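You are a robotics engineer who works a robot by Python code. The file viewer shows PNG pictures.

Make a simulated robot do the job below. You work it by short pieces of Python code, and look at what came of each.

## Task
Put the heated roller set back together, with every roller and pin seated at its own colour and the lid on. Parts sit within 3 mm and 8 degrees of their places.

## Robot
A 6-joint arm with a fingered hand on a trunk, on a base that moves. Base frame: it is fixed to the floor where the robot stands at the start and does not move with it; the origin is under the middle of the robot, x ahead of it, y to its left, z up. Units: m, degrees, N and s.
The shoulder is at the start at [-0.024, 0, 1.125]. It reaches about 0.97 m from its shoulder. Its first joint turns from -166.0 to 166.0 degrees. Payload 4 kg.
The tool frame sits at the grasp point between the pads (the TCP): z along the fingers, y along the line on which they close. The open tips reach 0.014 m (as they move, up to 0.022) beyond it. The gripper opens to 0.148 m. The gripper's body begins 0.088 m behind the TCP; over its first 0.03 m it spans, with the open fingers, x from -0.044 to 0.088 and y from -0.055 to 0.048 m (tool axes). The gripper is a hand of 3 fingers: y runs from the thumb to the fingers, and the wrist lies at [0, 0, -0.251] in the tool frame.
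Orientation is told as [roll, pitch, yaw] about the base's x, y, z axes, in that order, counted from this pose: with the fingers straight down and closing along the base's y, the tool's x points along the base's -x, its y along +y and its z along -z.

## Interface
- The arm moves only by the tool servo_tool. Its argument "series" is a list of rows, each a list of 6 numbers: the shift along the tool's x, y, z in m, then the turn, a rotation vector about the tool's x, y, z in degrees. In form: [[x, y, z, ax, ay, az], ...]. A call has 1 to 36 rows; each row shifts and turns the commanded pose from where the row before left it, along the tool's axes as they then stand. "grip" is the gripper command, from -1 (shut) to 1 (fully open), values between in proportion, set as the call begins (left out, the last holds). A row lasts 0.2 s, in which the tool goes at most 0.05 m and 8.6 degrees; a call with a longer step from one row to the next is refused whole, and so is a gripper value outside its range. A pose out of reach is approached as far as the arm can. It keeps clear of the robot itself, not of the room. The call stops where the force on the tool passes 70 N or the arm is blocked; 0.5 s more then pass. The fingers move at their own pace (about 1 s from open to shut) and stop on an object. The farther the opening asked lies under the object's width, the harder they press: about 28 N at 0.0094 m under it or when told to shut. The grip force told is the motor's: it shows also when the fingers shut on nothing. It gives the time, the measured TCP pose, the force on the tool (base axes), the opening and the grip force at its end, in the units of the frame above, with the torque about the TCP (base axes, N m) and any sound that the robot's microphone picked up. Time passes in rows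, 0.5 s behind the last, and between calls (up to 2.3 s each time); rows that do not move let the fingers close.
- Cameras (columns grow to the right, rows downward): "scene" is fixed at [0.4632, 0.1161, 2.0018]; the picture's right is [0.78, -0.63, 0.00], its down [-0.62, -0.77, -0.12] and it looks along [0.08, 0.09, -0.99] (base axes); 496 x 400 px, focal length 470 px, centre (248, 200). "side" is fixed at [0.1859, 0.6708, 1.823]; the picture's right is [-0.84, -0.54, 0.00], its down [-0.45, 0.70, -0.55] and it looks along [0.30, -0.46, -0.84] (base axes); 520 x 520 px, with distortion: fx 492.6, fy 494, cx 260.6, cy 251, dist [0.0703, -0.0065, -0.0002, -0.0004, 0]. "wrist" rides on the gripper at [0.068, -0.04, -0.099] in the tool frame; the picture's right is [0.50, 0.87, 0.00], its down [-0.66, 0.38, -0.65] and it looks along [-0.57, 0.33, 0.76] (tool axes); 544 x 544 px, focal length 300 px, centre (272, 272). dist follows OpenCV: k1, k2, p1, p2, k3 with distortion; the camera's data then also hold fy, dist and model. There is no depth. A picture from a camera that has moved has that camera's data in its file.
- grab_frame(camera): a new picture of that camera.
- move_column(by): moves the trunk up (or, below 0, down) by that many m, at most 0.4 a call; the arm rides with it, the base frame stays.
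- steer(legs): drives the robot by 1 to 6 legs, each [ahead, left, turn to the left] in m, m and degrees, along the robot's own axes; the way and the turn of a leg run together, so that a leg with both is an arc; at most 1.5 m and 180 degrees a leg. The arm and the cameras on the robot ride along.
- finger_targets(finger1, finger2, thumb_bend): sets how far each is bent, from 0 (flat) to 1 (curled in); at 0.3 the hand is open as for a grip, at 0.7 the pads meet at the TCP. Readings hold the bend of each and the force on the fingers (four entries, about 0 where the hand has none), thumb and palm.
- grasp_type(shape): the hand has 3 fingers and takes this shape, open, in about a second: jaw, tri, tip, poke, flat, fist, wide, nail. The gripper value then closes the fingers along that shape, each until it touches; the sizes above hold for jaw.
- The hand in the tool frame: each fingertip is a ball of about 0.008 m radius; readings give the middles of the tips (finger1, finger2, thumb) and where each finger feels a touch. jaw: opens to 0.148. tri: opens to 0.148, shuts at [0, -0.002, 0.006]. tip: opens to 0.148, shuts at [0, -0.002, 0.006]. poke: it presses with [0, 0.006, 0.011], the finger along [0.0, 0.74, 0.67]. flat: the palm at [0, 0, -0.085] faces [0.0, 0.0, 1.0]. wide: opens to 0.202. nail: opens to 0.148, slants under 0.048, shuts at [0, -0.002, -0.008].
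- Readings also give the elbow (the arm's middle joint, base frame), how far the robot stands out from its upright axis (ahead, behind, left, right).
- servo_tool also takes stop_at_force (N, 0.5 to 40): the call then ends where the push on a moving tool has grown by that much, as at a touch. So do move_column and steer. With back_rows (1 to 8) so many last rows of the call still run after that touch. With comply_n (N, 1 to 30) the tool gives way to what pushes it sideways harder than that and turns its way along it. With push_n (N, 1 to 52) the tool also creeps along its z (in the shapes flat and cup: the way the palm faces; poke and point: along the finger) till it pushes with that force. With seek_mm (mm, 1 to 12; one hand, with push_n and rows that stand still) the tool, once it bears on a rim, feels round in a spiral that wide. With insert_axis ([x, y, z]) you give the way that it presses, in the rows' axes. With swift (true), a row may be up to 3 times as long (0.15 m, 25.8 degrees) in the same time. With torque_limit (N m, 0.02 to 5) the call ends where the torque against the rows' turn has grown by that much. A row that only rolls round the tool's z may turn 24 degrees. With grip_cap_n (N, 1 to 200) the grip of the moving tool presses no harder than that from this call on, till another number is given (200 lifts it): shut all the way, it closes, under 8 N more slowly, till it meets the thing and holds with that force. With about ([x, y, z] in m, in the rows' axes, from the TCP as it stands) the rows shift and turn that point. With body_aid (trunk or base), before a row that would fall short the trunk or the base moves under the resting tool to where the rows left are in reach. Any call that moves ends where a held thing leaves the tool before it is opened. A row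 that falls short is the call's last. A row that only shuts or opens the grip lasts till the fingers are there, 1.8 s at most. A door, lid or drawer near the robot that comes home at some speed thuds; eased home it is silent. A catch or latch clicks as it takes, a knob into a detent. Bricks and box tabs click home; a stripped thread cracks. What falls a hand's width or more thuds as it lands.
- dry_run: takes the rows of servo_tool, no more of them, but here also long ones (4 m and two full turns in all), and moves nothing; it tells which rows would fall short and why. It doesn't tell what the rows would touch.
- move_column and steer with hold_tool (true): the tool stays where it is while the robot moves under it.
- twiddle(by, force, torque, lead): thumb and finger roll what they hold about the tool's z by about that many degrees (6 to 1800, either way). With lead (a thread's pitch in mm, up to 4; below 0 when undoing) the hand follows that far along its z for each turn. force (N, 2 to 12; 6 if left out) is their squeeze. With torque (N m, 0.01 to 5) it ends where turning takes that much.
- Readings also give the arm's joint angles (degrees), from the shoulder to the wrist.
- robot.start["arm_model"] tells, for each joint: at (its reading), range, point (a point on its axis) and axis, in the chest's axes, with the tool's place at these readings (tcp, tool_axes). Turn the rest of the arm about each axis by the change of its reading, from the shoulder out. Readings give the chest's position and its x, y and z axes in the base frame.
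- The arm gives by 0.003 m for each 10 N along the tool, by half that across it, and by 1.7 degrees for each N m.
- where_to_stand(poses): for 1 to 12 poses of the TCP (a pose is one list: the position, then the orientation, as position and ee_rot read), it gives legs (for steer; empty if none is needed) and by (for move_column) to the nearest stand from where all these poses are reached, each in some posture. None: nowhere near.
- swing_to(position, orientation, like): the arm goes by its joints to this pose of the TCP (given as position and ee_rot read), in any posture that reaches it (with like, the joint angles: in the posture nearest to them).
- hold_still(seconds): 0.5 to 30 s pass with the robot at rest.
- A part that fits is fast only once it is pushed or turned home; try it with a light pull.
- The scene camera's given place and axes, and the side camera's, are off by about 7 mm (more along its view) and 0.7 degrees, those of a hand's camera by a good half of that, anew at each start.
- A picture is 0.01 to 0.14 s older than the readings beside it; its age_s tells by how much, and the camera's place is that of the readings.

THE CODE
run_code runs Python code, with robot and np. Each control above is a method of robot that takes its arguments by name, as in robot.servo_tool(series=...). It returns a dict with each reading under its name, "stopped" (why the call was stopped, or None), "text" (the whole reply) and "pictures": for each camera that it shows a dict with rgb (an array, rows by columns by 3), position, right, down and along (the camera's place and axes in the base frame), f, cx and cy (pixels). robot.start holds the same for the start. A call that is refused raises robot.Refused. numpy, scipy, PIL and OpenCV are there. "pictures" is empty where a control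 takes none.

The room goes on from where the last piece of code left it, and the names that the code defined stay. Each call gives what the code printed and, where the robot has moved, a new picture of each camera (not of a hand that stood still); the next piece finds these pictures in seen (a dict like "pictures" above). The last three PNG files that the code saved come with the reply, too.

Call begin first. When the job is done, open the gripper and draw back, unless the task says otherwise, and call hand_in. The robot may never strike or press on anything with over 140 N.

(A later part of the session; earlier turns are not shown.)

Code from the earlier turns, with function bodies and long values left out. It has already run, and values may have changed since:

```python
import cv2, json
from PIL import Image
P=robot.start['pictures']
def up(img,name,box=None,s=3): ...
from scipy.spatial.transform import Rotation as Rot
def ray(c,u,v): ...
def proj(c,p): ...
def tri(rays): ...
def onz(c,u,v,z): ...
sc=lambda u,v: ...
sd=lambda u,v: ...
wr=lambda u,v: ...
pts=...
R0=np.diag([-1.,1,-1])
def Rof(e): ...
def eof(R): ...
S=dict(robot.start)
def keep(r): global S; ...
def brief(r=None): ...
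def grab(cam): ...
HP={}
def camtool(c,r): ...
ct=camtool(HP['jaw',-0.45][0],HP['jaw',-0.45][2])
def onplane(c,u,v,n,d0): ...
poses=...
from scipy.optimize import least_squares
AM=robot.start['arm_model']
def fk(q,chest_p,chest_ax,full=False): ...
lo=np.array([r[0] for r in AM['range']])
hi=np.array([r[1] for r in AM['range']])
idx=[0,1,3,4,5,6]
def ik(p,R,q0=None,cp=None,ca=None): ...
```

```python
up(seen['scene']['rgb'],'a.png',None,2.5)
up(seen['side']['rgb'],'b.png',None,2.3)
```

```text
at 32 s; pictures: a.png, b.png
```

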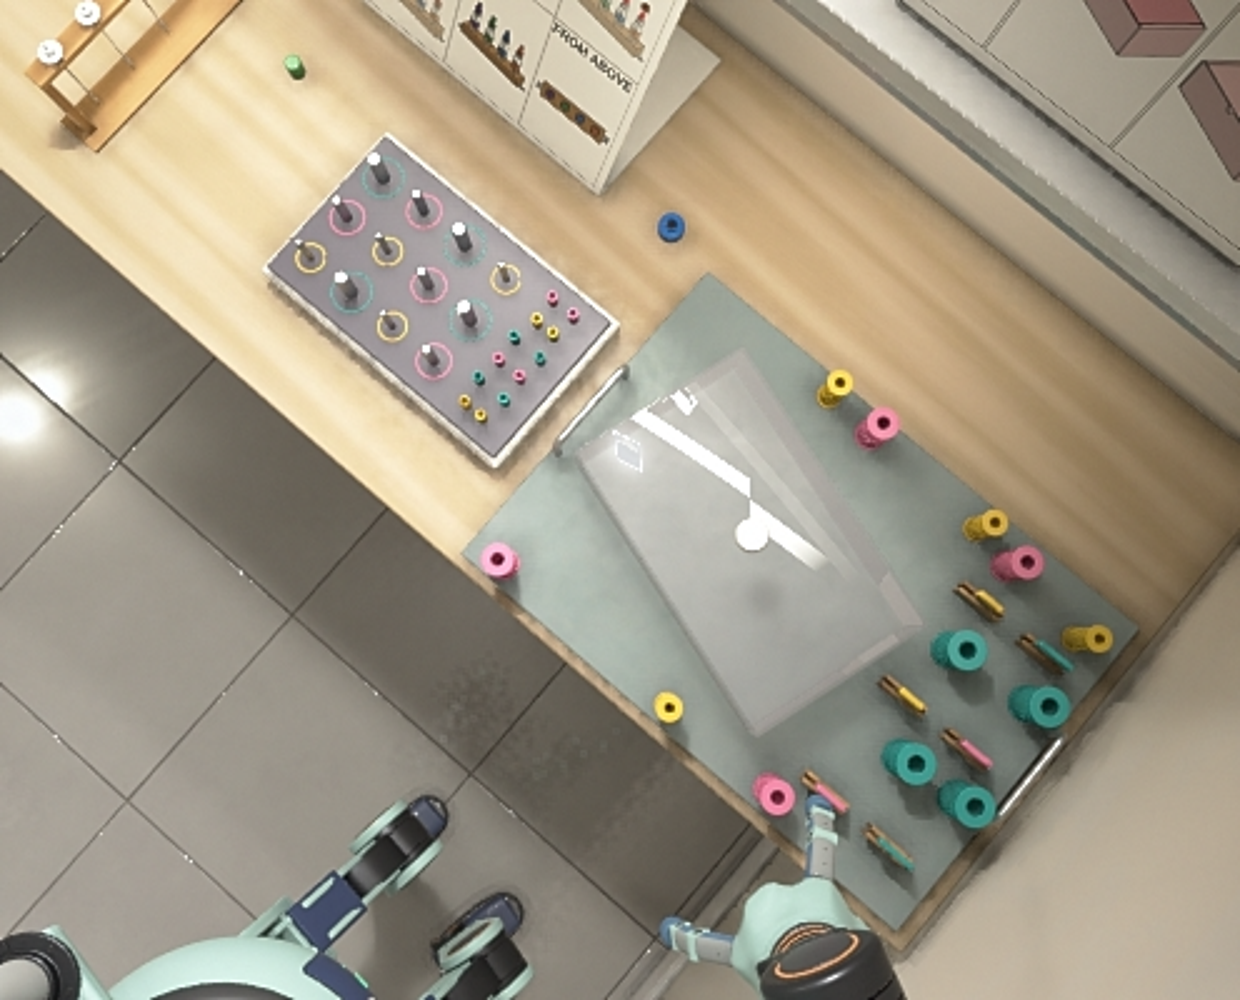

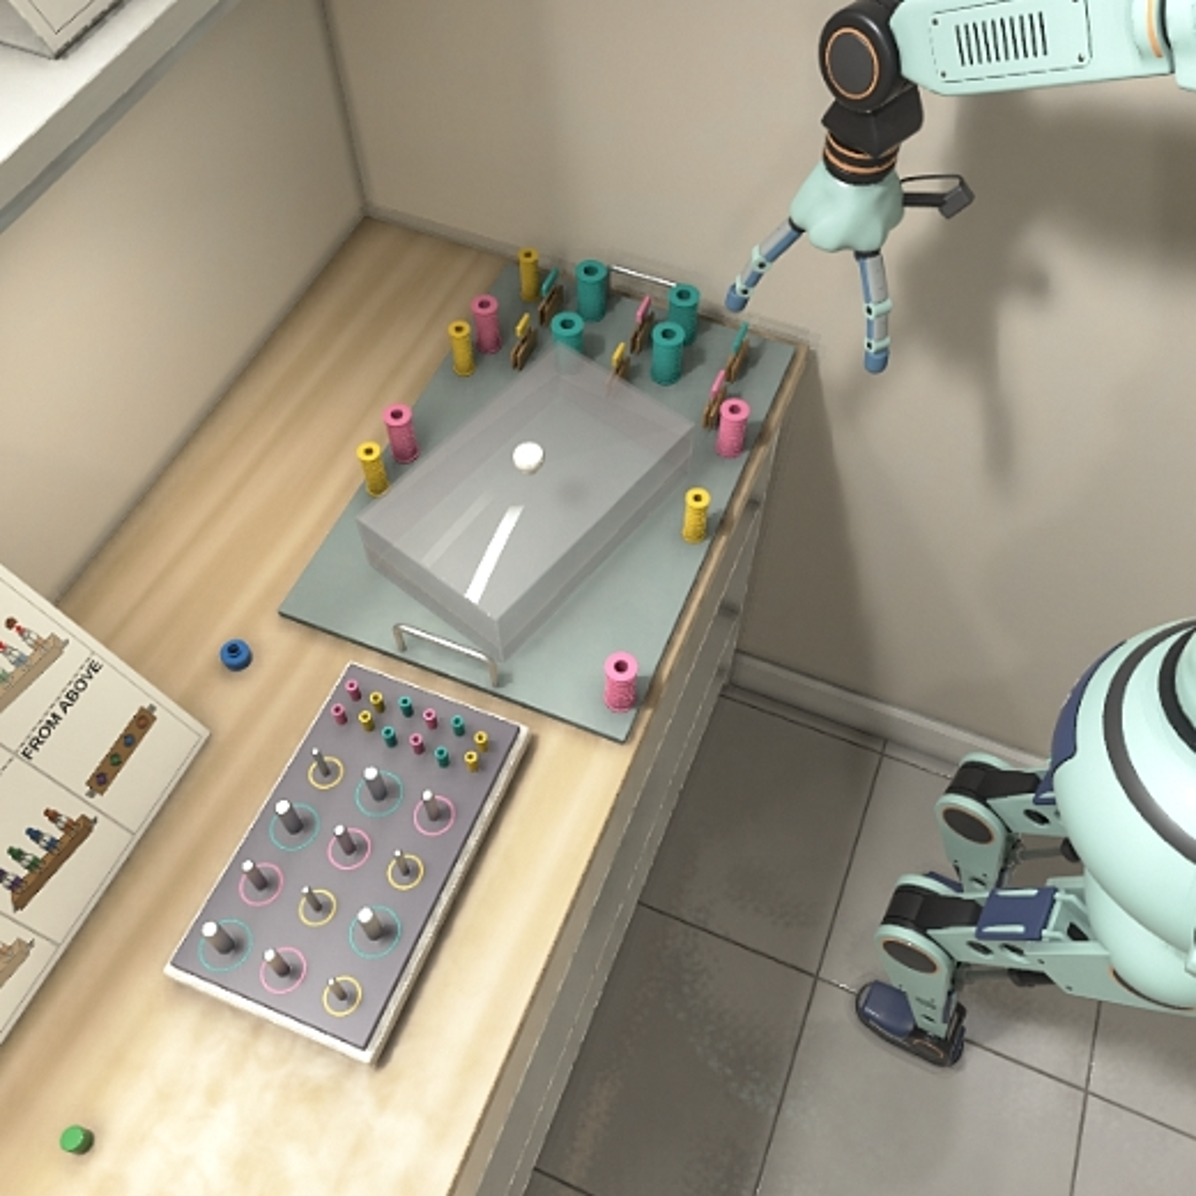

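```python
TH=np.radians(10.3); nv=np.array([np.cos(TH),np.sin(TH),0]); uv=np.array([-np.sin(TH),np.cos(TH),0])
nu=lambda p:np.array([p@nv,p@uv,p[2]]).round(4)
C=P['scene'];D=P['side']
print('corner',nu(onz(D,368/2.3,215/2.3,0.865)),'front corner',nu(onz(D,808/2.3,347/2.3,0.865)),nu(onz(C,900/2.5,952/2.5,0.865)),nu(onz(P['wrist'],*wr(224,166),0.86)))
print('wall line',nu(onz(C,1240/2.5,535/2.5,0.865)),'back',nu(onz(C,1240/2.5,445/2.5,0.865)),nu(onz(C,760/2.5,65/2.5,0.865)))
print('edge',nu(onz(C,0,170/2.5,0.865)),nu(onz(C,500/2.5,590/2.5,0.865)))
def line_nz(c,pp):
    (o,d1),(o,d2)=[ray(c,*x) for x in pp]; m=np.cross(d1,d2); return np.array([m@nv,m[2]]),m@o-(m@uv)*0.2, m@uv
for nm,a,b in [('shelf low',[(770/2.5,0),(1240/2.5,372/2.5)],[(0,232/2.3),(238/2.3,0)]),('shelf top',[(815/2.5,0),(1240/2.5,335/2.5)],[(0,165/2.3),(175/2.3,0)])]:
    l1=line_nz(C,a);l2=line_nz(D,b);print(nm,np.linalg.solve([l1[0],l2[0]],[l1[1],l2[1]]),l1[2],l2[2])
print('card corner',nu(tri([ray(C,600/2.5,193/2.5),ray(D,209/2.3,735/2.3)])[0]))
print('card F',nu(tri([ray(C,558/2.5,30/2.5),ray(D,28/2.3,752/2.3)])[0]), nu(tri([ray(C,630/2.5,88/2.5),ray(D,97/2.3,664/2.3)])[0]))
print('kneeL',nu(tri([ray(C,410/2.5,830/2.5),ray(D,885/2.3,930/2.3)])[0]))
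for k,(a,b,c) in pts.items():
    print(k,nu(tri([ray(C,*sc(*a)),ray(D,*sd(*b))])[0]))
```

```text
corner [ 1.0179 -0.3519  0.865 ] front corner [ 0.437  -0.3432  0.865 ] [ 0.4296 -0.3533  0.865 ] [ 0.4239 -0.3453  0.86  ]
wall line [ 0.9479 -0.3575  0.865 ] back [ 1.0186 -0.3039  0.865 ] [1.0128 0.3048 0.865 ]
edge [0.4264 0.8142 0.865 ] [0.4387 0.1518 0.865 ]
shelf low [0.79227589 1.40046428] -0.0022821379896816956 -0.00022917506423973484
shelf top [0.79242832 1.42886135] -0.0020848478801437655 -0.001118078731489368
card corner [0.8043 0.3397 0.8676]
card F [0.8637 0.4393 0.9853] [0.8646 0.3531 0.9828]
kneeL [0.1112 0.0866 0.3521]
P1 [0.4649 0.166  0.9375]
Y1 [ 0.4654 -0.038   0.9352]
P2 [ 0.4683 -0.1624  0.9337]
T1 [ 0.5706 -0.2367  0.9356]
T2 [ 0.5756 -0.3009  0.9341]
T3 [ 0.6784 -0.2092  0.9343]
T4 [ 0.6868 -0.297   0.9337]
Y2 [0.7927 0.0336 0.9351]
P3 [ 0.7892 -0.0209  0.9359]
Y3 [ 0.7849 -0.1559  0.9339]
P4 [ 0.7753 -0.2015  0.9337]
Y4 [ 0.7637 -0.2937  0.9325]
knob [0.6268 0.006  0.9747]
postT_a [0.6689 0.4994 0.9497]
postT_b [0.6186 0.3422 0.9458]
postT_c [0.5648 0.4467 0.9478]
postT_d [0.6703 0.3957 0.9483]
ringT_a [0.6689 0.4999 0.9073]
ringP [0.5662 0.3422 0.9033]
ringY [0.5644 0.4997 0.9069]
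sleeveY [0.5557 0.2694 0.9221]
sleeveP [0.6841 0.2676 0.922 ]
trayc1 [0.8122 0.2027 0.8698]
trayc2 [0.4462 0.2028 0.8737]
trayc3 [ 0.4464 -0.3346  0.8726]
basec1 [0.7116 0.2336 0.8875]
basec2 [0.5278 0.2326 0.8902]
basec3 [0.5254 0.5314 0.8916]
basec4 [0.706  0.5315 0.898 ]
blue [0.8208 0.2603 0.8887]
at 32 s; pictures: none, as the robot has not moved
```

```python
r=keep(robot.steer(legs=[[0,0,10.3],[0.22,0.06,0]])); print(r['text'])
```

```text
time_s: 38.7
position: [0.6305, 0.0527, 1.0689]
ee_rot: [0.0, 0.0, 10.5]
wrist_force: [0.7, 0.5, 0.4]
torque: [0.0, -0.01, 0.01]
finger_gap: 0.1472
grip_force: 0.1
shape: jaw
bend: [0.3, 0.3, 0.3]
finger forces: [0.1, 0.0, 0.1, 0.1, 0.0, 0.1]
fingertips: [[0.0698, 0.0406, 0.0065], [-0.071, 0.0413, 0.0057], [0.0, -0.082, 0.0055]]
joint angles: [15.1, 12.2, 0.0, 101.5, 2.3, 59.0, -106.1]
elbow: [0.316, 0.081, 1.4645]
trunk travel left (down, up): [-0.275, 0.042]
robot x, y, heading: [0.1739, 0.0887, 10.7]
stands out: [0.522, 0.278, 0.336, 0.26]
chest position: [0.1264, 0.077, 1.1288]
chest axes: [[0.9745, 0.1812, -0.1322], [-0.1828, 0.9832, 0.0], [0.13, 0.0242, 0.9912]]
stops so far: 1
stopped in leg 2: the robot was blocked (the scanner: something stands in the base's way); the commanded pose is now the measured one
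at 39 s; pictures: scene, wrist, side
```

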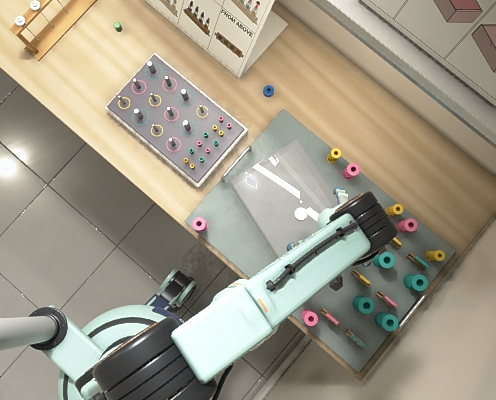

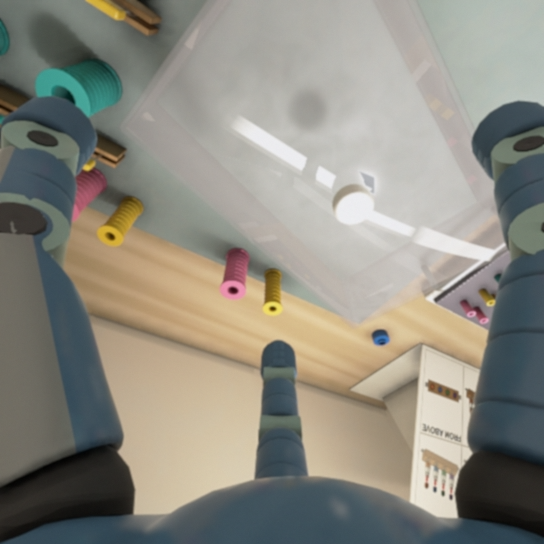

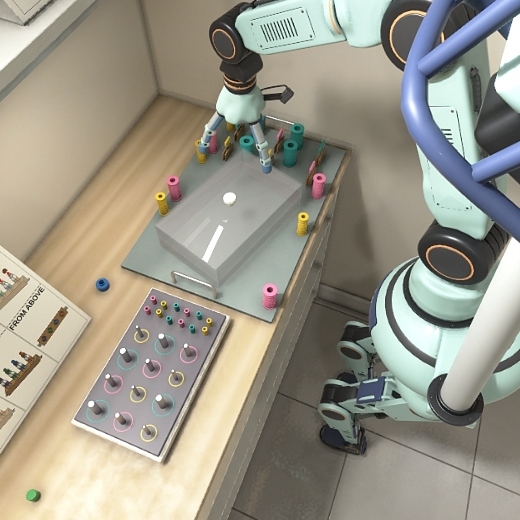

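```python
YAW=[S['ee_rot'][2]]
def cur():
    e=np.array(S['ee_rot'],float); e[2]+=360*round((YAW[0]-e[2])/360); return np.array(S['position'],float),e
def rows_between(p0,e0,p1,e1,step,astep,ease=True):
    d=np.linalg.norm(p1-p0); a=np.abs(e1-e0).max() if np.abs(e1-e0)[:2].max()<0.01 else np.linalg.norm(e1-e0)
    n=max(1,int(np.ceil(max(d/step,a/astep))))
    if ease and n>=3:
        w=np.r_[0.3,0.7,np.ones(n-1),0.7,0.3]; ts=np.cumsum(w)/w.sum()
    else: ts=np.arange(1,n+1)/n
    rows=[];pp=p0;Rp=Rof(e0)
    for t in ts:
        p=p0+(p1-p0)*t;R=Rof(e0+(e1-e0)*t)
        rows.append([float(x) for x in np.r_[Rp.T@(p-pp),Rot.from_matrix(Rp.T@R).as_rotvec(degrees=True)]]);pp=p;Rp=R
    return rows
def goto(p,e=None,step=0.03,astep=8,fix=0,tol=0.0004,**kw):
    p0,e0=cur(); p=np.array(p,float)
    if e is None: e=e0.copy()
    if np.isscalar(e): e=[0,0,e]
    e=np.array(e,float)
    rows=rows_between(p0,e0,p,e,step,astep)
    for i in range(0,len(rows),36):
        r=keep(robot.servo_tool(series=rows[i:i+36],**kw))
        YAW[0]=e0[2]+(e[2]-e0[2])*min(1,(i+36)/len(rows))
        if r['stopped']:
            print('STOP',r['stopped']); return r
    for k in range(fix):
        p0,e0=cur()
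        if np.linalg.norm(p-p0)<tol and np.abs(e-e0).max()<0.25: break
        if np.linalg.norm(p-p0)>0.01: print('far off',p-p0); break
        r=keep(robot.servo_tool(series=rows_between(p0,e0,p,e,step,astep)))
    return r
def W(n,u,z): return n*nv+u*uv+np.array([0,0,z])
VIEWS=[]
def view(tag=''):
    c=grab('wrist'); c=dict(c); c['tcp']=np.array(S['position']);c['e']=np.array(S['ee_rot']);c['tag']=tag;c['q']=S['joint angles'];VIEWS.append(c);return c
print(robot.dry_run(series=rows_between(*cur(),W(0.618,0.382,1.05),np.array([0,0,40.]),0.04,8))['text'])
r=goto(W(0.618,0.382,1.05),40.,fix=1);print(r['text'],W(0.618,0.382,1.05))
c=view('base'); print(camtool(c,S))
```

```text
every row is in reach
fingertips at the last pose, as now bent (base frame): [[0.46, 0.472, 1.044], [0.568, 0.563, 1.044], [0.593, 0.423, 1.044]]
time_s: 43.2
position: [0.5403, 0.4868, 1.0497]
ee_rot: [0.3, 0.0, 40.1]
wrist_force: [1.4, 0.6, 0.0]
torque: [0.03, 0.0, 0.02]
finger_gap: 0.1472
grip_force: 0.1
shape: jaw
bend: [0.3, 0.3, 0.3]
finger forces: [0.1, 0.0, 0.1, 0.1, 0.1, 0.0]
fingertips: [[0.0698, 0.0406, 0.0065], [-0.071, 0.0413, 0.0057], [0.0, -0.082, 0.0055]]
joint angles: [-37.4, 26.3, 0.0, 84.2, -4.8, 63.5, -80.1]
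elbow: [0.3289, 0.238, 1.4179]
joints allow a turn about the tool's z of: [250.0, -90.0]
trunk travel left (down, up): [-0.275, 0.042]
robot x, y, heading: [0.1739, 0.0887, 10.7]
stands out: [0.486, 0.278, 0.41, 0.26]
chest position: [0.1266, 0.0771, 1.1288]
chest axes: [[0.9745, 0.1812, -0.1324], [-0.1828, 0.9832, 0.0], [0.1302, 0.0242, 0.9912]]
stops so far: 1 [0.53973851 0.48634385 1.05      ]
{'position': array([ 0.06778258, -0.03915425, -0.09740635]), 'right': array([ 4.97427442e-01,  8.67560638e-01, -4.57490149e-04]), 'down': array([-0.65706489,  0.37649412, -0.65303764]), 'along': array([-0.56636724,  0.32521011,  0.75721317]), 'f': 300.0, 'cx': 272.0, 'cy': 272.0}
at 43 s; pictures: scene, wrist, side
```

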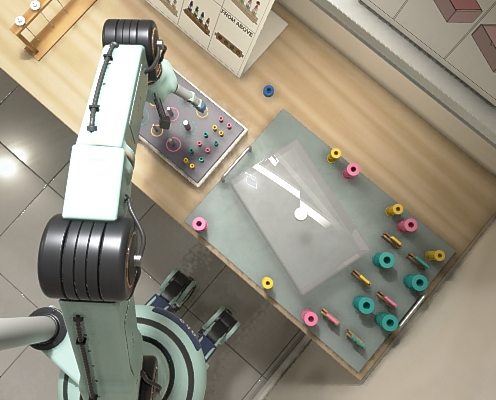

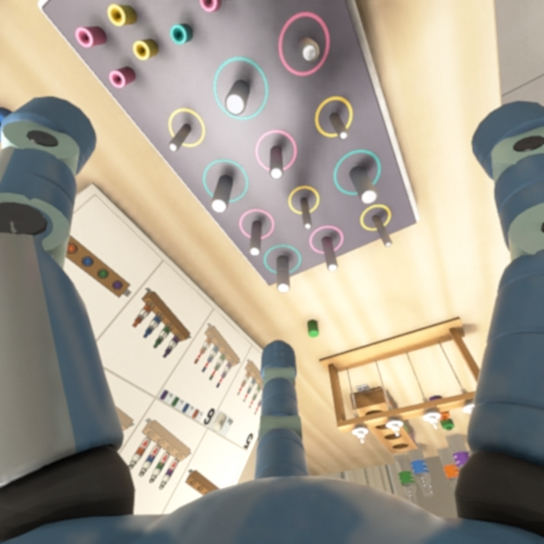

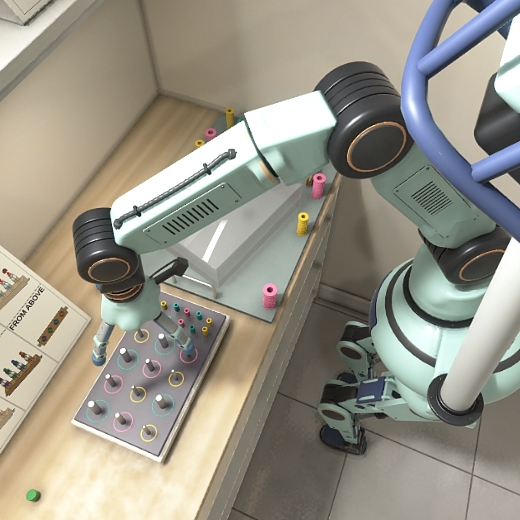

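```python
def lookdir(yaw): a=np.radians(yaw+30); return np.array([np.cos(a),np.sin(a),0])
ims=[]
for yaw in [100,40,-20,-80,-140,-200]:
    p=W(0.615,0.375,1.05)-0.045*lookdir(yaw)
    r=goto(p,float(yaw),astep=8.3); c=view('base'); t=camtool(c,S)
    print(yaw,(np.array(S['position'])-p).round(4),S['ee_rot'],t['position'].round(4),t['right'].round(4),t['along'].round(4),S['chest position'],S['wrist_force'])
    ims.append(c['rgb'])
Image.fromarray(np.vstack([np.hstack(ims[:3]),np.hstack(ims[3:])])).save('a.png')
```

```text
100 [ 0.0009 -0.0018 -0.0007] [0.2, -0.2, 99.8] [ 0.0676 -0.0387 -0.0987] [ 0.4993  0.8663 -0.0032] [-0.5644  0.3282  0.7575] [0.1263, 0.077, 1.1288] [0.0, 0.8, 0.5]
40 [-0.0008  0.0007  0.0006] [-0.4, 0.1, 40.1] [ 0.0676 -0.04   -0.098 ] [ 4.993e-01  8.664e-01 -7.000e-04] [-0.5638  0.3255  0.7591] [0.1264, 0.0771, 1.1288] [0.5, 0.6, 0.5]
-20 [ 0.0002  0.0003 -0.0002] [0.0, 0.1, -20.2] [ 0.0675 -0.0405 -0.0978] [ 5.012e-01  8.654e-01 -5.000e-04] [-0.5662  0.3283  0.756 ] [0.1263, 0.077, 1.1288] [0.4, -0.1, 0.6]
-80 [-0.0014  0.0002 -0.0014] [-0.1, -0.2, -79.7] [ 0.0677 -0.0372 -0.0988] [0.4998 0.8661 0.001 ] [-0.5674  0.3264  0.756 ] [0.1264, 0.0771, 1.1288] [0.4, -0.2, 0.2]
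-140 [ 0.0009 -0.0004  0.0008] [-0.3, 0.3, -140.0] [ 0.0693 -0.0386 -0.1003] [ 5.011e-01  8.654e-01 -3.000e-04] [-0.5656  0.3279  0.7567] [0.1264, 0.0771, 1.1288] [-0.8, -0.3, -0.3]
-200 [0.0003 0.001  0.0014] [-0.2, 0.0, 160.2] [ 0.07   -0.0383 -0.098 ] [ 0.5006  0.8656 -0.    ] [-0.5669  0.3278  0.7557] [0.1264, 0.0771, 1.1288] [-0.1, 0.5, -1.0]
at 59 s; pictures: scene, wrist, side, a.png
```

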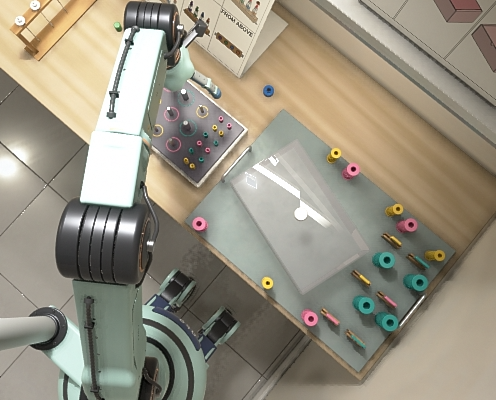

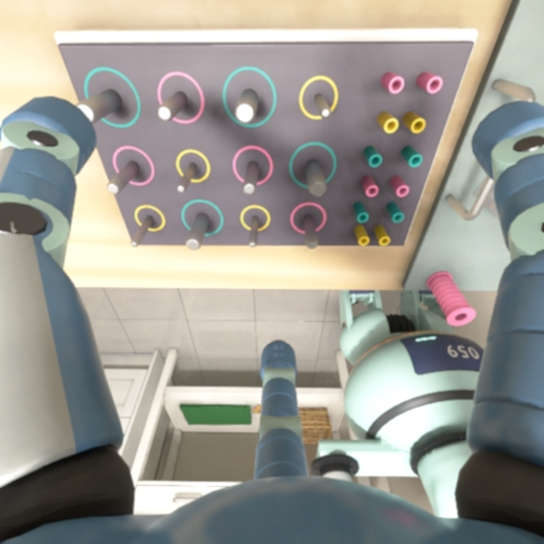

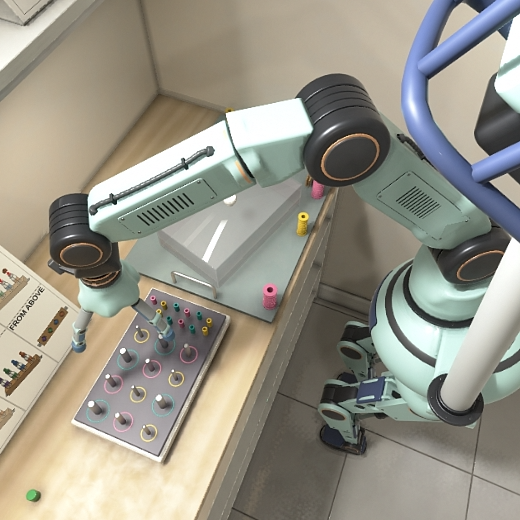

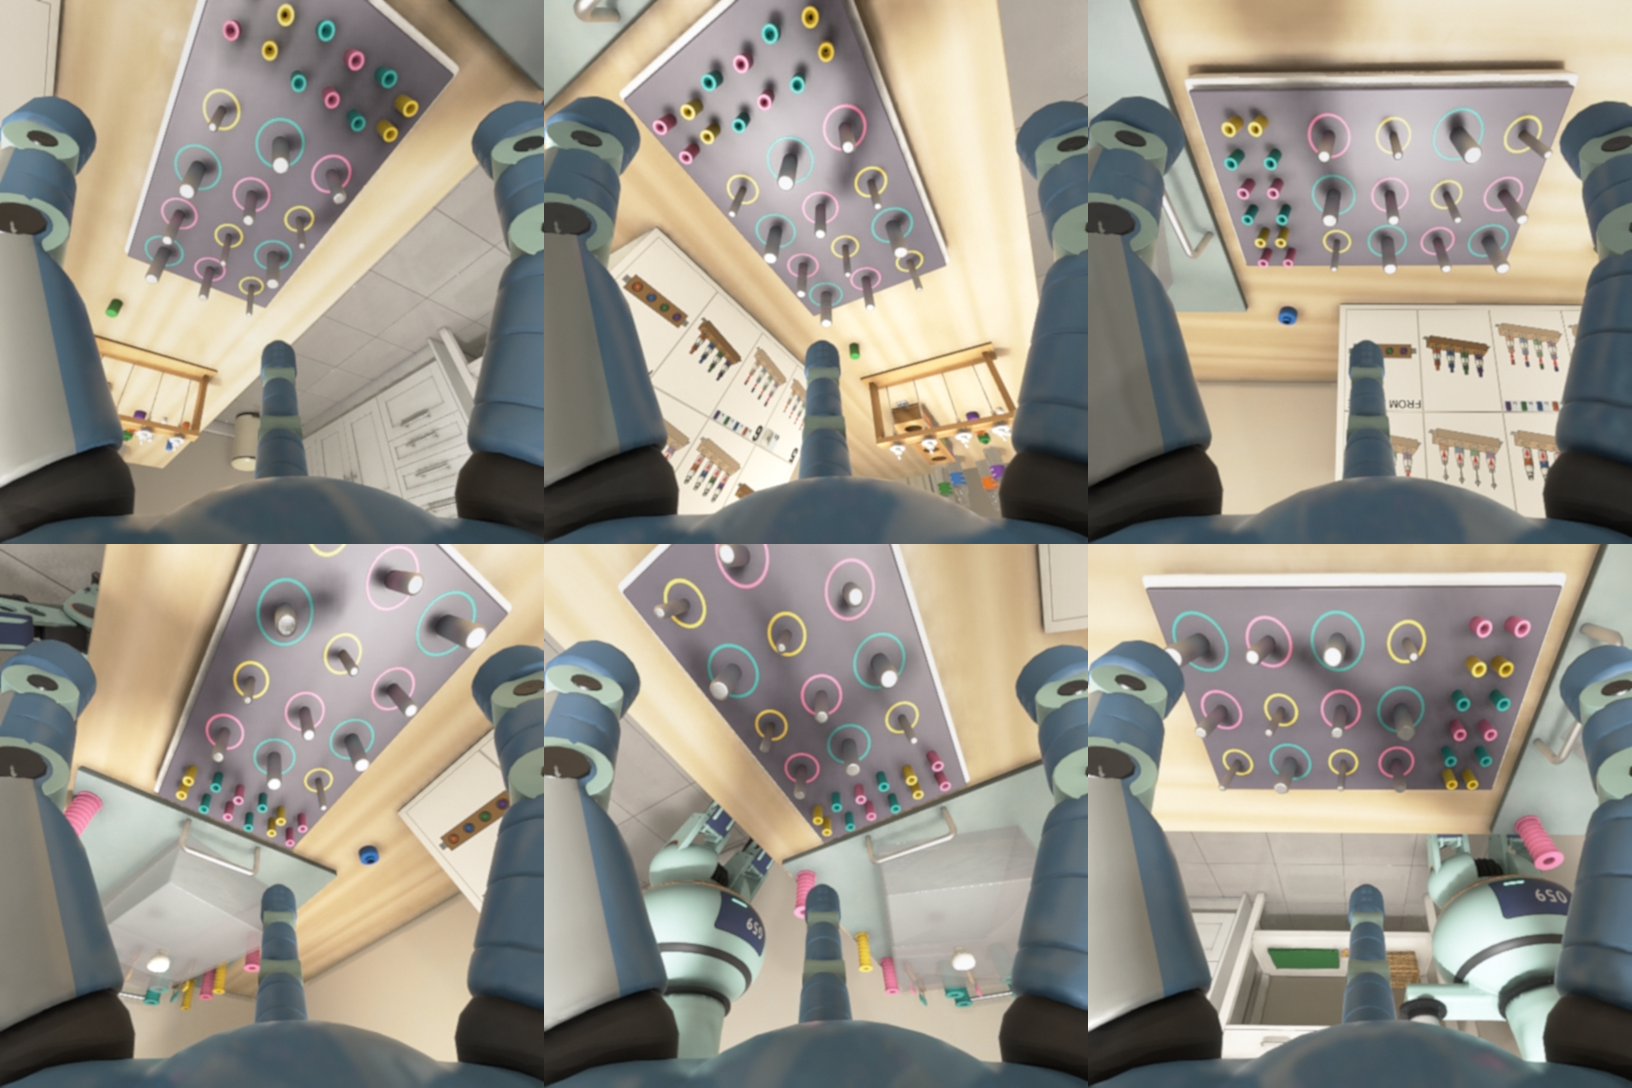

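```python
from scipy.ndimage import map_coordinates, gaussian_filter
from scipy.signal import fftconvolve
def chroma(rgb,col):
    x=rgb.astype(float); s=x.sum(-1)/3+20; r,g,b=x[...,0],x[...,1],x[...,2]
    if col=='T': return ((g+b)/2-r)/s
    if col=='P': return (r-g)/s
    if col=='Y': return ((r+g)/2-b)/s
def samp(img,uvs):
    return map_coordinates(img,[uvs[:,1]-0.5,uvs[:,0]-0.5],order=1,cval=0)
RR={'T':0.0195,'P':0.0165,'Y':0.0135}
cols=['PYTY','TPYP','YTPT']
RING={(i,j):dict(c=cols[i][j],p=W(0.566+0.052*i,0.343+0.052*j,0.900)) for i in range(3) for j in range(4)}
def fitring(c,p,col,search=0.012):
    ch=chroma(c['rgb'],col); R=RR[col]
    a=np.linspace(0,2*np.pi,90,endpoint=False); dirs=np.stack([np.cos(a),np.sin(a),0*a],-1)
    uvc=proj(c,p)[0]
    if not(15<uvc[0]<529 and 15<uvc[1]<480): return None
    best=None
    if search>0:
        g=np.arange(-search,search+1e-6,0.001); G=np.stack(np.meshgrid(g,g,[0]),-1).reshape(-1,3)
        def val(rad): return samp(ch,proj(c,(p+G[:,None]+rad*dirs[None,::2]).reshape(-1,3))).reshape(len(G),-1)
        s=np.clip(val(R)-np.maximum(val(R-0.004),val(R+0.004)),-0.05,0.12).mean(1); p=p+G[s.argmax()]
    for it in range(2):
        rs=np.arange(-0.0035,0.00351,0.0002)+R
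        pts=p+rs[None,:,None]*dirs[:,None,:]; uvs=proj(c,pts.reshape(-1,3))
        v=samp(ch,uvs).reshape(len(a),-1)
        ins=((uvs>2)&(uvs<542)).all(1).reshape(len(a),-1).all(1)
        bg=np.maximum(v[:,:3].mean(1),v[:,-3:].mean(1)); pk=v.max(1)-bg
        ok=ins&(pk>0.06)&(np.abs(v[:,:3].mean(1)-v[:,-3:].mean(1))<0.5*pk)
        if ok.sum()<45: return None
        w=np.clip(v-bg[:,None]-0.4*pk[:,None],0,None); rr=(w*rs).sum(1)/(w.sum(1)+1e-9)
        q=(p+rr[:,None]*dirs)[ok]
        s=least_squares(lambda x:np.linalg.norm(q[:,:2]-x[:2],axis=1)-x[2],[p[0],p[1],R],loss='soft_l1',f_scale=0.0002)
        p=np.array([s.x[0],s.x[1],p[2]]);R=s.x[2]
    return p,R,ok.sum(),np.median(np.abs(s.fun))
OBS=[]
for vi,c in enumerate(VIEWS):
    out=[]
    for k,v in RING.items():
        f=fitring(c,v['p'],v['c'])
        if f: OBS.append((vi,k,proj(c,f[0])[0])); out.append((k,v['c'],((nu(f[0])-nu(v['p']))*1000)[:2].round(1).tolist(),round(f[1]*1000,1),int(f[2])))
    print(vi,out)
```

```text
0 [((0, 0), 'P', [2.7, -3.0], np.float64(15.6), 90), ((0, 1), 'Y', [2.7, -4.7], np.float64(12.8), 84), ((1, 0), 'T', [1.0, -2.9], np.float64(18.4), 90), ((2, 0), 'Y', [-1.0, -2.9], np.float64(12.7), 81), ((2, 1), 'T', [-1.0, -4.7], np.float64(18.4), 80)]
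1 [((1, 0), 'T', [12.1, -10.9], np.float64(18.5), 80), ((2, 0), 'Y', [10.5, -10.9], np.float64(12.8), 80), ((2, 1), 'T', [10.4, -12.6], np.float64(18.5), 79)]
2 [((0, 1), 'Y', [1.6, -8.0], np.float64(12.8), 81), ((1, 0), 'T', [-0.1, -6.3], np.float64(18.5), 78), ((2, 0), 'Y', [-2.0, -6.4], np.float64(12.7), 81)]
3 [((0, 1), 'Y', [-1.1, 5.9], np.float64(12.8), 77), ((0, 2), 'T', [-1.1, 4.3], np.float64(18.5), 78), ((0, 3), 'Y', [-1.2, 2.9], np.float64(12.8), 82), ((1, 0), 'T', [-2.8, 7.8], np.float64(18.4), 80)]
4 [((0, 2), 'T', [10.3, 13.0], np.float64(18.5), 90), ((2, 3), 'T', [7.4, 11.6], np.float64(18.6), 78)]
5 []
6 []
at 59 s; pictures: none, as the robot has not moved
```

```python
def corr(c,x):
    # mount correction: x[:3] shift in camera axes, x[3:6] rotvec in camera axes
    A=np.stack([c['right'],c['down'],c['along']],1); U,_,Vt=np.linalg.svd(A);A=U@Vt
    B=A@Rot.from_rotvec(x[3:6]).as_matrix()
    d=dict(c); d['position']=np.array(c['position'])+A@x[:3]; d['right'],d['down'],d['along']=B.T
    return d
def gridp(k,g):
    a=g[3]; return np.array([g[0],g[1],g[2]])+g[4]*((k[0]-1)*np.array([np.cos(a),np.sin(a),0])+(k[1]-1.5)*np.array([-np.sin(a),np.cos(a),0]))
def ba(OBS,x0):
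    def f(x): return np.concatenate([proj(corr(VIEWS[vi],x),gridp(k,x[6:]))[0]-uv for vi,k,uv in OBS]+[x[:3]/0.004*0.3,x[3:6]/0.007*0.3])
    s=least_squares(f,x0,loss='soft_l1',f_scale=0.5,x_scale=0.001); return s
x0=np.r_[np.zeros(6),W(0.618,0.421,0.9),TH,0.052]
s=ba(OBS,x0); print(s.x.round(4),np.std(s.fun))
for it in range(2):
    OBS=[]
    for vi,c in enumerate(VIEWS):
        cc=corr(c,s.x); n=[]
        for k,v in RING.items():
            RR={'T':0.0185,'P':0.0156,'Y':0.0128}
            f=fitring(cc,gridp(k,s.x[6:]),v['c'],search=0.003)
            if f: OBS.append((vi,k,proj(cc,f[0])[0])); n.append(round(f[1]*1000,1))
        print(vi,np.array(n))
    s=ba(OBS,s.x); print(s.x.round(4),np.std(s.fun))
res=s.fun[:-6].reshape(-1,2)
for vi in range(len(VIEWS)):
    m=[i for i,o in enumerate(OBS) if o[0]==vi]; print(vi,len(m),res[m].mean(0).round(2),res[m].std(0).round(2))
```

```text
[-4.700e-03  3.200e-03 -3.000e-04 -1.280e-02 -8.000e-04 -5.000e-03
  5.429e-01  5.298e-01  8.873e-01  1.848e-01  5.360e-02] 0.31898851021980573
0 [16.6 13.6 19.6 13.6]
1 [13.6]
2 []
3 [13.6 13.6]
4 [19.7 13.6 19.8]
5 [13.7 13.7 19.8]
6 [13.7 19.8]
[-0.0061  0.0046 -0.0037 -0.0155  0.0039 -0.0062  0.5433  0.5303  0.8884
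  0.1863  0.0541] 0.4571142172786936
0 [16.8 13.8 19.8]
1 [13.7]
2 []
3 [13.7]
4 [13.8]
5 [13.8]
6 [19.8]
[-0.0026  0.0041  0.002  -0.0074 -0.007  -0.0058  0.5432  0.5299  0.8868
  0.1746  0.0533] 0.32583957624411913
0 3 [-0.01 -0.  ] [0.18 0.35]
1 1 [ 0.02 -0.3 ] [0. 0.]
code14:27: RuntimeWarning: Mean of empty slice.
  m=[i for i,o in enumerate(OBS) if o[0]==vi]; print(vi,len(m),res[m].mean(0).round(2),res[m].std(0).round(2))
numpy/_core/_methods.py:136: RuntimeWarning: invalid value encountered in divide
  ret = um.true_divide(
numpy/_core/_methods.py:222: RuntimeWarning: Degrees of freedom <= 0 for slice
  ret = _var(a, axis=axis, dtype=dtype, out=out, ddof=ddof,
numpy/_core/_methods.py:180: RuntimeWarning: invalid value encountered in divide
  arrmean = um.true_divide(arrmean, div, out=arrmean,
numpy/_core/_methods.py:211: RuntimeWarning: invalid value encountered in divide
  ret = um.true_divide(
2 0 [nan nan] [nan nan]
3 1 [0.59 0.3 ] [0. 0.]
4 1 [-0.38 -0.56] [0. 0.]
5 1 [0.22 0.57] [0. 0.]
6 1 [-0.35 -0.05] [0. 0.]
at 59 s; pictures: none, as the robot has not moved
```

```python
s=ba(OBS,x0)
X=np.array([-4.7e-3,3.2e-3,-3e-4,-1.28e-2,-8e-4,-5e-3,0.5429,0.5298,0.8873,0.1848,0.0536])
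def rect(c,n0,n1,u0,u1,z,res=0.0005):
    ns=np.arange(n1,n0,-res);us=np.arange(u1,u0,-res)
    N,U=np.meshgrid(ns,us,indexing='ij'); pts=N[...,None]*nv+U[...,None]*uv+np.array([0,0,z])
    m=proj(c,pts.reshape(-1,3)).reshape(len(ns),len(us),2).astype(np.float32)-0.5
    return cv2.remap(c['rgb'],m[...,0],m[...,1],cv2.INTER_CUBIC)
t=[rect(corr(VIEWS[i],X),0.52,0.74,0.23,0.56,0.8873) for i in [1,3,4,6]]
Image.fromarray(np.vstack([np.hstack(t[:2]),np.hstack(t[2:])])).save('a.png')
Image.fromarray(np.hstack([np.clip(chroma(VIEWS[3]['rgb'],k)[:300]*300+100,0,255).astype(np.uint8) for k in 'TPY'])).save('b.png')
```

```text
at 59 s; pictures: a.png, b.png
```

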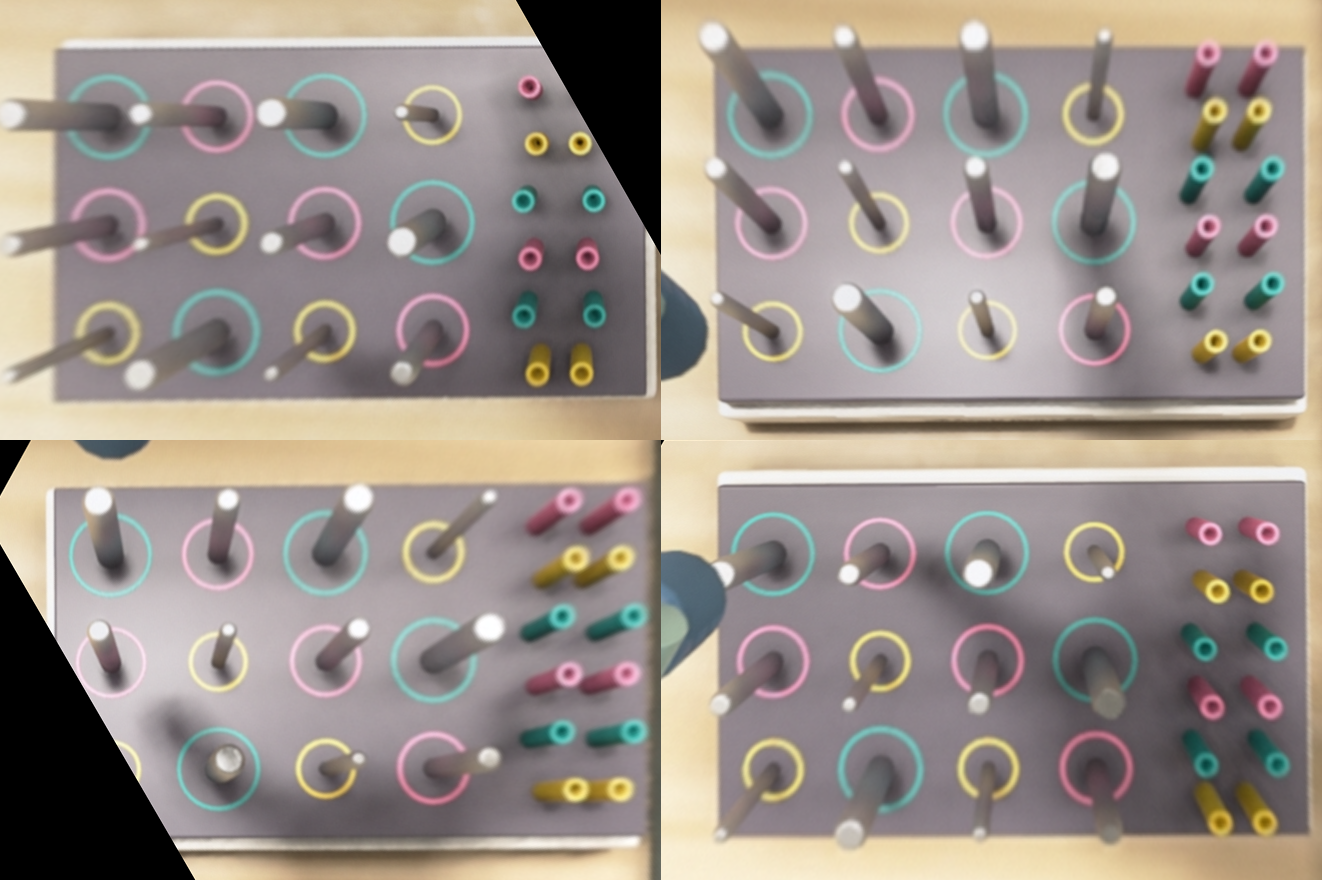

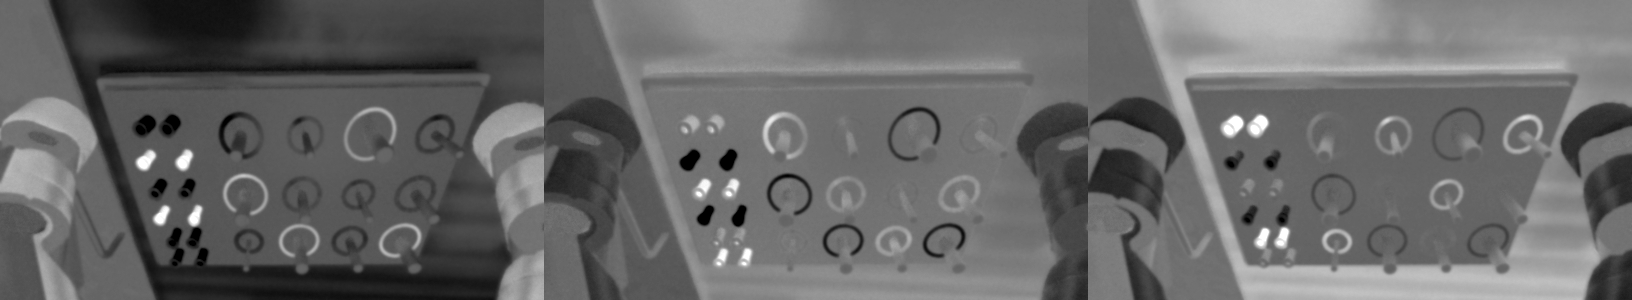

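```python
RR={'T':0.0198,'P':0.0168,'Y':0.0138}
def fitring(c,p,col,search=0.004,dbg=False):
    ch=c.setdefault('ch'+col,None)
    if ch is None: ch=c['ch'+col]=chroma(c['rgb'],col)
    R=RR[col]
    a=np.linspace(0,2*np.pi,72,endpoint=False); dirs=np.stack([np.cos(a),np.sin(a),0*a],-1)
    uvc=proj(c,p)[0]
    if not(10<uvc[0]<534 and 10<uvc[1]<480): return None
    if search>0:
        g=np.arange(-search,search+1e-6,0.001); G=np.stack(np.meshgrid(g,g,[0]),-1).reshape(-1,3)
        def val(rad): return samp(ch,proj(c,(p+G[:,None]+rad*dirs[None,::2]).reshape(-1,3))).reshape(len(G),-1)
        s=np.clip(val(R)-np.maximum(val(R-0.0045),val(R+0.0045)),-0.05,0.15).mean(1); p=p+G[s.argmax()]
    for it in range(2):
        rs=np.arange(-0.005,0.00501,0.0002)+R
        pts=p+rs[None,:,None]*dirs[:,None,:]; uvs=proj(c,pts.reshape(-1,3))
        v=samp(ch,uvs).reshape(len(a),-1)
        ins=((uvs>2)&(uvs<542)).all(1).reshape(len(a),-1).all(1)
        b0,b1=v[:,:5].mean(1),v[:,-5:].mean(1)
        bg=np.maximum(b0,b1); pk=v.max(1)-bg
        ok=ins&(pk>0.04)&(np.abs(b0-b1)<0.5*pk)&(pk>0.5*np.median(pk))
        if dbg: print(ins.sum(),np.median(pk),ok.sum())
        if ok.sum()<36: return None
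        w=np.clip(v-bg[:,None]-0.35*pk[:,None],0,None); rr=(w*rs).sum(1)/(w.sum(1)+1e-9)
        q=(p+rr[:,None]*dirs)[ok]*1000
        s=least_squares(lambda x:np.linalg.norm(q[:,:2]-x[:2],axis=1)-x[2],[p[0]*1000,p[1]*1000,R*1000],loss='soft_l1',f_scale=0.2)
        p=np.array([s.x[0]/1000,s.x[1]/1000,p[2]])
    return p,s.x[2]/1000,ok.sum(),np.median(np.abs(s.fun))
for it in range(2):
    OBS=[]
    for vi,c in enumerate(VIEWS):
        cc=corr(c,X); n=[]
        for k,v in RING.items():
            f=fitring(cc,gridp(k,X[6:]),v['c'],dbg=(vi==3 and it==0))
            if f: OBS.append((vi,k,proj(cc,f[0])[0])); n.append(round(f[1]*1000,1))
        print(vi,np.array(n))
    s=ba(OBS,X); X=s.x; print(s.x.round(4),np.std(s.fun))
res=s.fun[:-6].reshape(-1,2)
for vi in range(len(VIEWS)):
    m=[i for i,o in enumerate(OBS) if o[0]==vi]
    if m: print(vi,len(m),res[m].mean(0).round(2),res[m].std(0).round(2))
```

```text
0 [16.6 13.6 19.7 13.6 19.7 16.7 13.6 16.6 13.6 19.7 16.7 19.8]
1 [16.7 13.7 19.8 13.6 19.8 16.7 13.6 16.6 13.6 19.7 16.6 19.8]
2 [16.6 13.7 19.8 13.6 19.7 16.7 13.6 16.7 13.6 19.7 16.6 19.8]
72 0.16069228649447817 54
72 0.15648216704855902 54
72 0.1151242203281098 61
72 0.11295293532908848 61
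72 0.18281109114691854 62
72 0.1838855240557221 62
72 0.2288431516073976 64
72 0.22957750586930536 64
72 0.22971200131324457 63
72 0.23828434722994873 63
72 0.0801581042110818 60
72 0.08035610903071347 60
72 0.17414629474239623 65
72 0.1793140068720382 64
72 0.09658198459864847 63
72 0.09695359649642415 62
72 0.21369354708020455 68
72 0.23793292107826336 67
72 0.22429927730356508 64
72 0.23778892667205354 63
72 0.11317581905918496 61
72 0.11735421669618845 60
72 0.22594633289975738 63
72 0.2469467194498255 63
3 [16.6 13.6 19.7 13.6 19.7 16.7 13.6 16.7 13.6 19.8 16.7 19.8]
4 [16.7 13.7 19.7 19.8 16.7 13.6 16.6 13.7 19.8 16.7 19.8]
5 [16.8 13.7 19.8 13.6 19.9 16.8 13.7 16.8 13.7 19.8 16.7]
6 [16.7 13.6 19.8 13.6 19.8 16.7 13.6 16.6 13.7 19.8 16.6 19.7]
[-5.100e-03  3.390e-02 -3.090e-02 -1.600e-03 -4.000e-04 -4.400e-03
  5.435e-01  5.299e-01  9.291e-01  1.845e-01  5.370e-02] 0.45478718863511286
0 [16.7 13.6 19.7 13.5 19.7 16.7 13.5 16.5 13.6 19.7 16.6 19.6]
1 [16.7 13.6 19.7 13.4 19.8 16.6 13.5 16.5 13.6 19.7 16.5 19.6]
2 [16.6 13.6 19.7 13.5 19.7 16.6 13.5 16.5 13.6 19.6 16.5 19.6]
3 [16.6 13.6 19.7 13.7 19.7 16.6 13.6 16.7 13.5 19.6 16.6 19.7]
4 [16.6 13.7 19.8 19.7 16.7 13.7 16.7 13.6 19.7 16.8 19.8]
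5 [16.7 13.6 19.8 13.7 19.8 16.8 13.7 16.9 13.7 19.9 16.8]
6 [16.6 13.6 19.7 13.5 19.8 16.7 13.6 16.6 13.7 19.8 16.6 19.7]
[-5.200e-03  3.380e-02 -3.080e-02 -1.400e-03 -4.000e-04 -4.400e-03
  5.435e-01  5.299e-01  9.290e-01  1.845e-01  5.370e-02] 0.45383538117602046
0 12 [-0.02  0.05] [0.14 0.15]
1 12 [-0.2  -0.74] [0.14 0.24]
2 12 [ 0.22 -0.22] [0.07 0.15]
3 12 [0.23 0.41] [0.13 0.08]
4 11 [-0.01 -0.27] [0.07 0.11]
5 11 [0.15 0.5 ] [0.39 0.46]
6 12 [-0.38  0.16] [0.1  0.07]
at 59 s; pictures: none, as the robot has not moved
```

```python
def tiltR(yaw,tilt_dir_deg,tilt):
    # tool z (pointing down) leans toward world azimuth tilt_dir_deg
    a=np.radians(tilt_dir_deg); ax=np.array([np.sin(a),-np.cos(a),0])
    return Rot.from_rotvec(ax*np.radians(tilt)).as_matrix()@Rof([0,0,yaw])
def eun(R,yaw):
    e=eof(R); e[2]+=360*round((yaw-e[2])/360); return e
print(tiltR(0,0,20)[:,2])
ims=[]
for yaw,td,tl,n,u,z in [(-200,10,25,0.66,0.40,1.06),(-200,100,22,0.64,0.42,1.06),(-140,70,25,0.62,0.45,1.06),(-80,130,22,0.57,0.44,1.06),(-20,190,25,0.54,0.37,1.06),(-20,280,20,0.56,0.33,1.06),(40,250,22,0.57,0.31,1.06),(70,40,15,0.62,0.32,1.05)]:
    e=eun(tiltR(yaw,td,tl),yaw); p=W(n,u,z)
    q,err=ik(p,Rof(e)); 
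    if err>0.005: print('skip',yaw,err); continue
    r=goto(p,e); c=view('base'); ims.append(c['rgb']); print(yaw,(np.array(S['position'])-p).round(4),S['ee_rot'],e.round(1),S['wrist_force'])
while len(ims)<8: ims.append(ims[-1]*0)
Image.fromarray(np.vstack([np.hstack(ims[:4]),np.hstack(ims[4:])])).save('a.png')
```

```text
[ 0.34202014  0.         -0.93969262]
skip -200 0.10465456123815282
-200 [ 0.0017  0.0016 -0.001 ] [-18.8, -10.7, 161.5] [ -19.3  -10.8 -198.2] [0.1, 0.2, -0.6]
-140 [ 0.0001 -0.003  -0.0016] [-13.3, 21.9, -142.3] [ -13.1   21.5 -142.5] [0.1, -0.7, 0.2]
-80 [-0.0011  0.0019  0.0034] [-11.7, 19.0, -82.3] [-11.4  18.9 -81.9] [-0.6, -0.8, -0.3]
-20 [ 0.0002 -0.0008 -0.0016] [-13.2, 21.3, -22.5] [-13.1  21.5 -22.5] [0.5, 0.4, 0.1]
-20 [ 0.0007 -0.0013  0.0014] [-17.8, -9.7, -18.5] [-17.5  -9.8 -18.5] [-0.4, 0.0, 0.2]
40 [-0.001   0.0011  0.0001] [-11.2, 18.7, 38.1] [-11.4  18.9  38.1] [-0.2, -0.5, 0.0]
70 [-0.0002 -0.0003 -0.0009] [-7.9, -12.9, 70.8] [ -7.6 -13.   70.9] [-1.2, -0.8, -0.4]
at 74 s; pictures: scene, wrist, side
```

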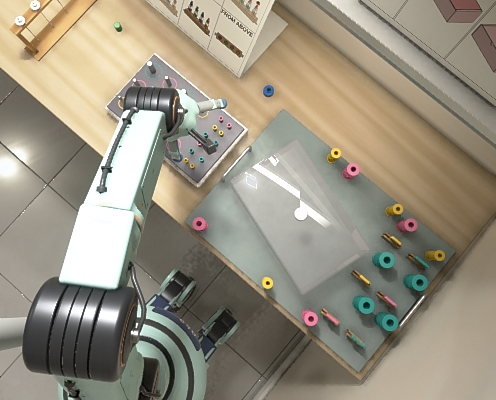

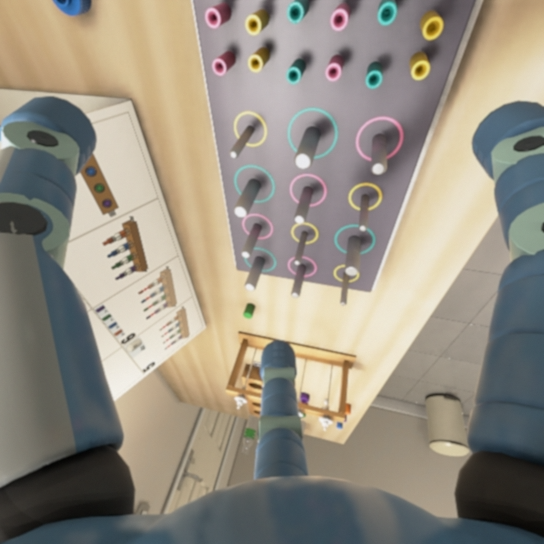

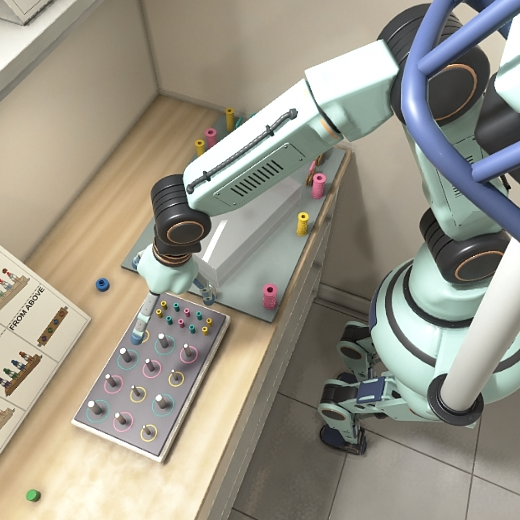

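```python
X=np.array([-4.7e-3,3.2e-3,-3e-4,-1.28e-2,-8e-4,-5e-3,0.5429,0.5298,0.8873,0.1848,0.0536])
for it in range(2):
    OBS=[]
    for vi,c in enumerate(VIEWS):
        cc=corr(c,X)
        for k,v in RING.items():
            f=fitring(cc,gridp(k,X[6:]),v['c'],search=0.007 if it==0 else 0.003)
            if f and abs(f[1]-RR[v['c']])<0.001: OBS.append((vi,k,proj(cc,f[0])[0]))
    s=ba(OBS,X); X=s.x; print(s.x.round(4),np.std(s.fun))
res=s.fun[:-6].reshape(-1,2)
def pnp(c,obs,g):
    s=least_squares(lambda x:np.concatenate([proj(corr(c,x),gridp(k,g))[0]-uv for k,uv in obs]),np.zeros(6),loss='soft_l1',f_scale=0.2,x_scale=0.001)
    return corr(c,s.x),s
for vi in range(len(VIEWS)):
    m=[i for i,o in enumerate(OBS) if o[0]==vi]
    cc=corr(VIEWS[vi],X); cp,sp=pnp(cc,[(OBS[i][1],OBS[i][2]) for i in m],X[6:])
    t=camtool(cp,dict(position=cc['tcp'],ee_rot=cc['e']))
    print(vi,len(m),res[m].mean(0).round(2),res[m].std(0).round(2),'pnp d',((cp['position']-cc['position'])*1000).round(2),np.degrees(sp.x[3:]).round(2),np.std(sp.fun).round(2),t['position'].round(4))
```

```text
[-4.800e-03  5.800e-03  4.200e-03  1.100e-03 -4.000e-04 -6.100e-03
  5.433e-01  5.298e-01  8.862e-01  1.858e-01  5.320e-02] 0.5369651990401905
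[-4.800e-03  5.900e-03  4.200e-03  1.200e-03 -4.000e-04 -6.100e-03
  5.433e-01  5.298e-01  8.863e-01  1.858e-01  5.320e-02] 0.535980444025127
0 12 [-0.21 -0.23] [0.16 0.27] pnp d [-0.75 -1.09  0.3 ] [-0.18 -0.1  -0.06] 0.03 [ 0.0605 -0.0401 -0.0984]
1 12 [-0.72 -0.58] [0.1  0.26] pnp d [ 0.3  -1.82 -0.88] [-0.23 -0.28 -0.13] 0.03 [ 0.0608 -0.0392 -0.0985]
2 12 [0.36 0.43] [0.05 0.1 ] pnp d [-1.32 -0.56 -0.51] [-0.28 -0.12 -0.09] 0.04 [ 0.0603 -0.0402 -0.0981]
3 12 [0.29 0.51] [0.12 0.05] pnp d [-0.69  1.46  0.08] [-0.16 -0.23 -0.07] 0.03 [ 0.0601 -0.0399 -0.0985]
4 11 [ 0.2 -0.7] [0.04 0.2 ] pnp d [ 0.21  1.35 -0.27] [-0.09 -0.13 -0.14] 0.03 [ 0.0604 -0.0373 -0.0992]
5 11 [-0.14  0.65] [0.45 0.51] pnp d [ 1.21  0.37 -2.01] [-0.34 -0.21 -0.14] 0.08 [ 0.0619 -0.0387 -0.099 ]
6 12 [-0.72  0.21] [0.1  0.08] pnp d [ 0.53 -0.59 -0.7 ] [-0.16 -0.26 -0.06] 0.03 [ 0.0621 -0.0385 -0.098 ]
7 12 [ 0.31 -0.06] [0.32 0.24] pnp d [ 0.81 -0.63 -1.79] [-0.21 -0.14 -0.07] 0.02 [ 0.0612 -0.0376 -0.0994]
8 12 [-0.14 -0.05] [0.05 0.1 ] pnp d [ 1.03  1.09 -0.01] [-0.24 -0.15  0.04] 0.02 [ 0.0609 -0.0409 -0.0989]
9 12 [0.57 0.15] [0.1  0.16] pnp d [0.61 2.   0.58] [-0.21 -0.23 -0.02] 0.03 [ 0.0598 -0.0393 -0.098 ]
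10 12 [-0.31  0.07] [0.13 0.06] pnp d [-0.76  0.61 -0.57] [-0.16 -0.17 -0.01] 0.03 [ 0.0607 -0.0392 -0.0988]
11 8 [-1.65 -0.13] [0.16 0.08] pnp d [-0.34 -0.43 -0.07] [-0.09 -0.2  -0.07] 0.04 [ 0.0607 -0.0391 -0.0977]
12 11 [ 0.09 -0.72] [0.05 0.11] pnp d [-1.85 -1.32 -0.98] [-0.23 -0.22 -0.07] 0.05 [ 0.0607 -0.039  -0.0974]
13 12 [0.94 0.09] [0.21 0.11] pnp d [-1.15 -1.26 -1.54] [-0.3  -0.12 -0.01] 0.04 [ 0.0612 -0.04   -0.0984]
at 74 s; pictures: none, as the robot has not moved
```

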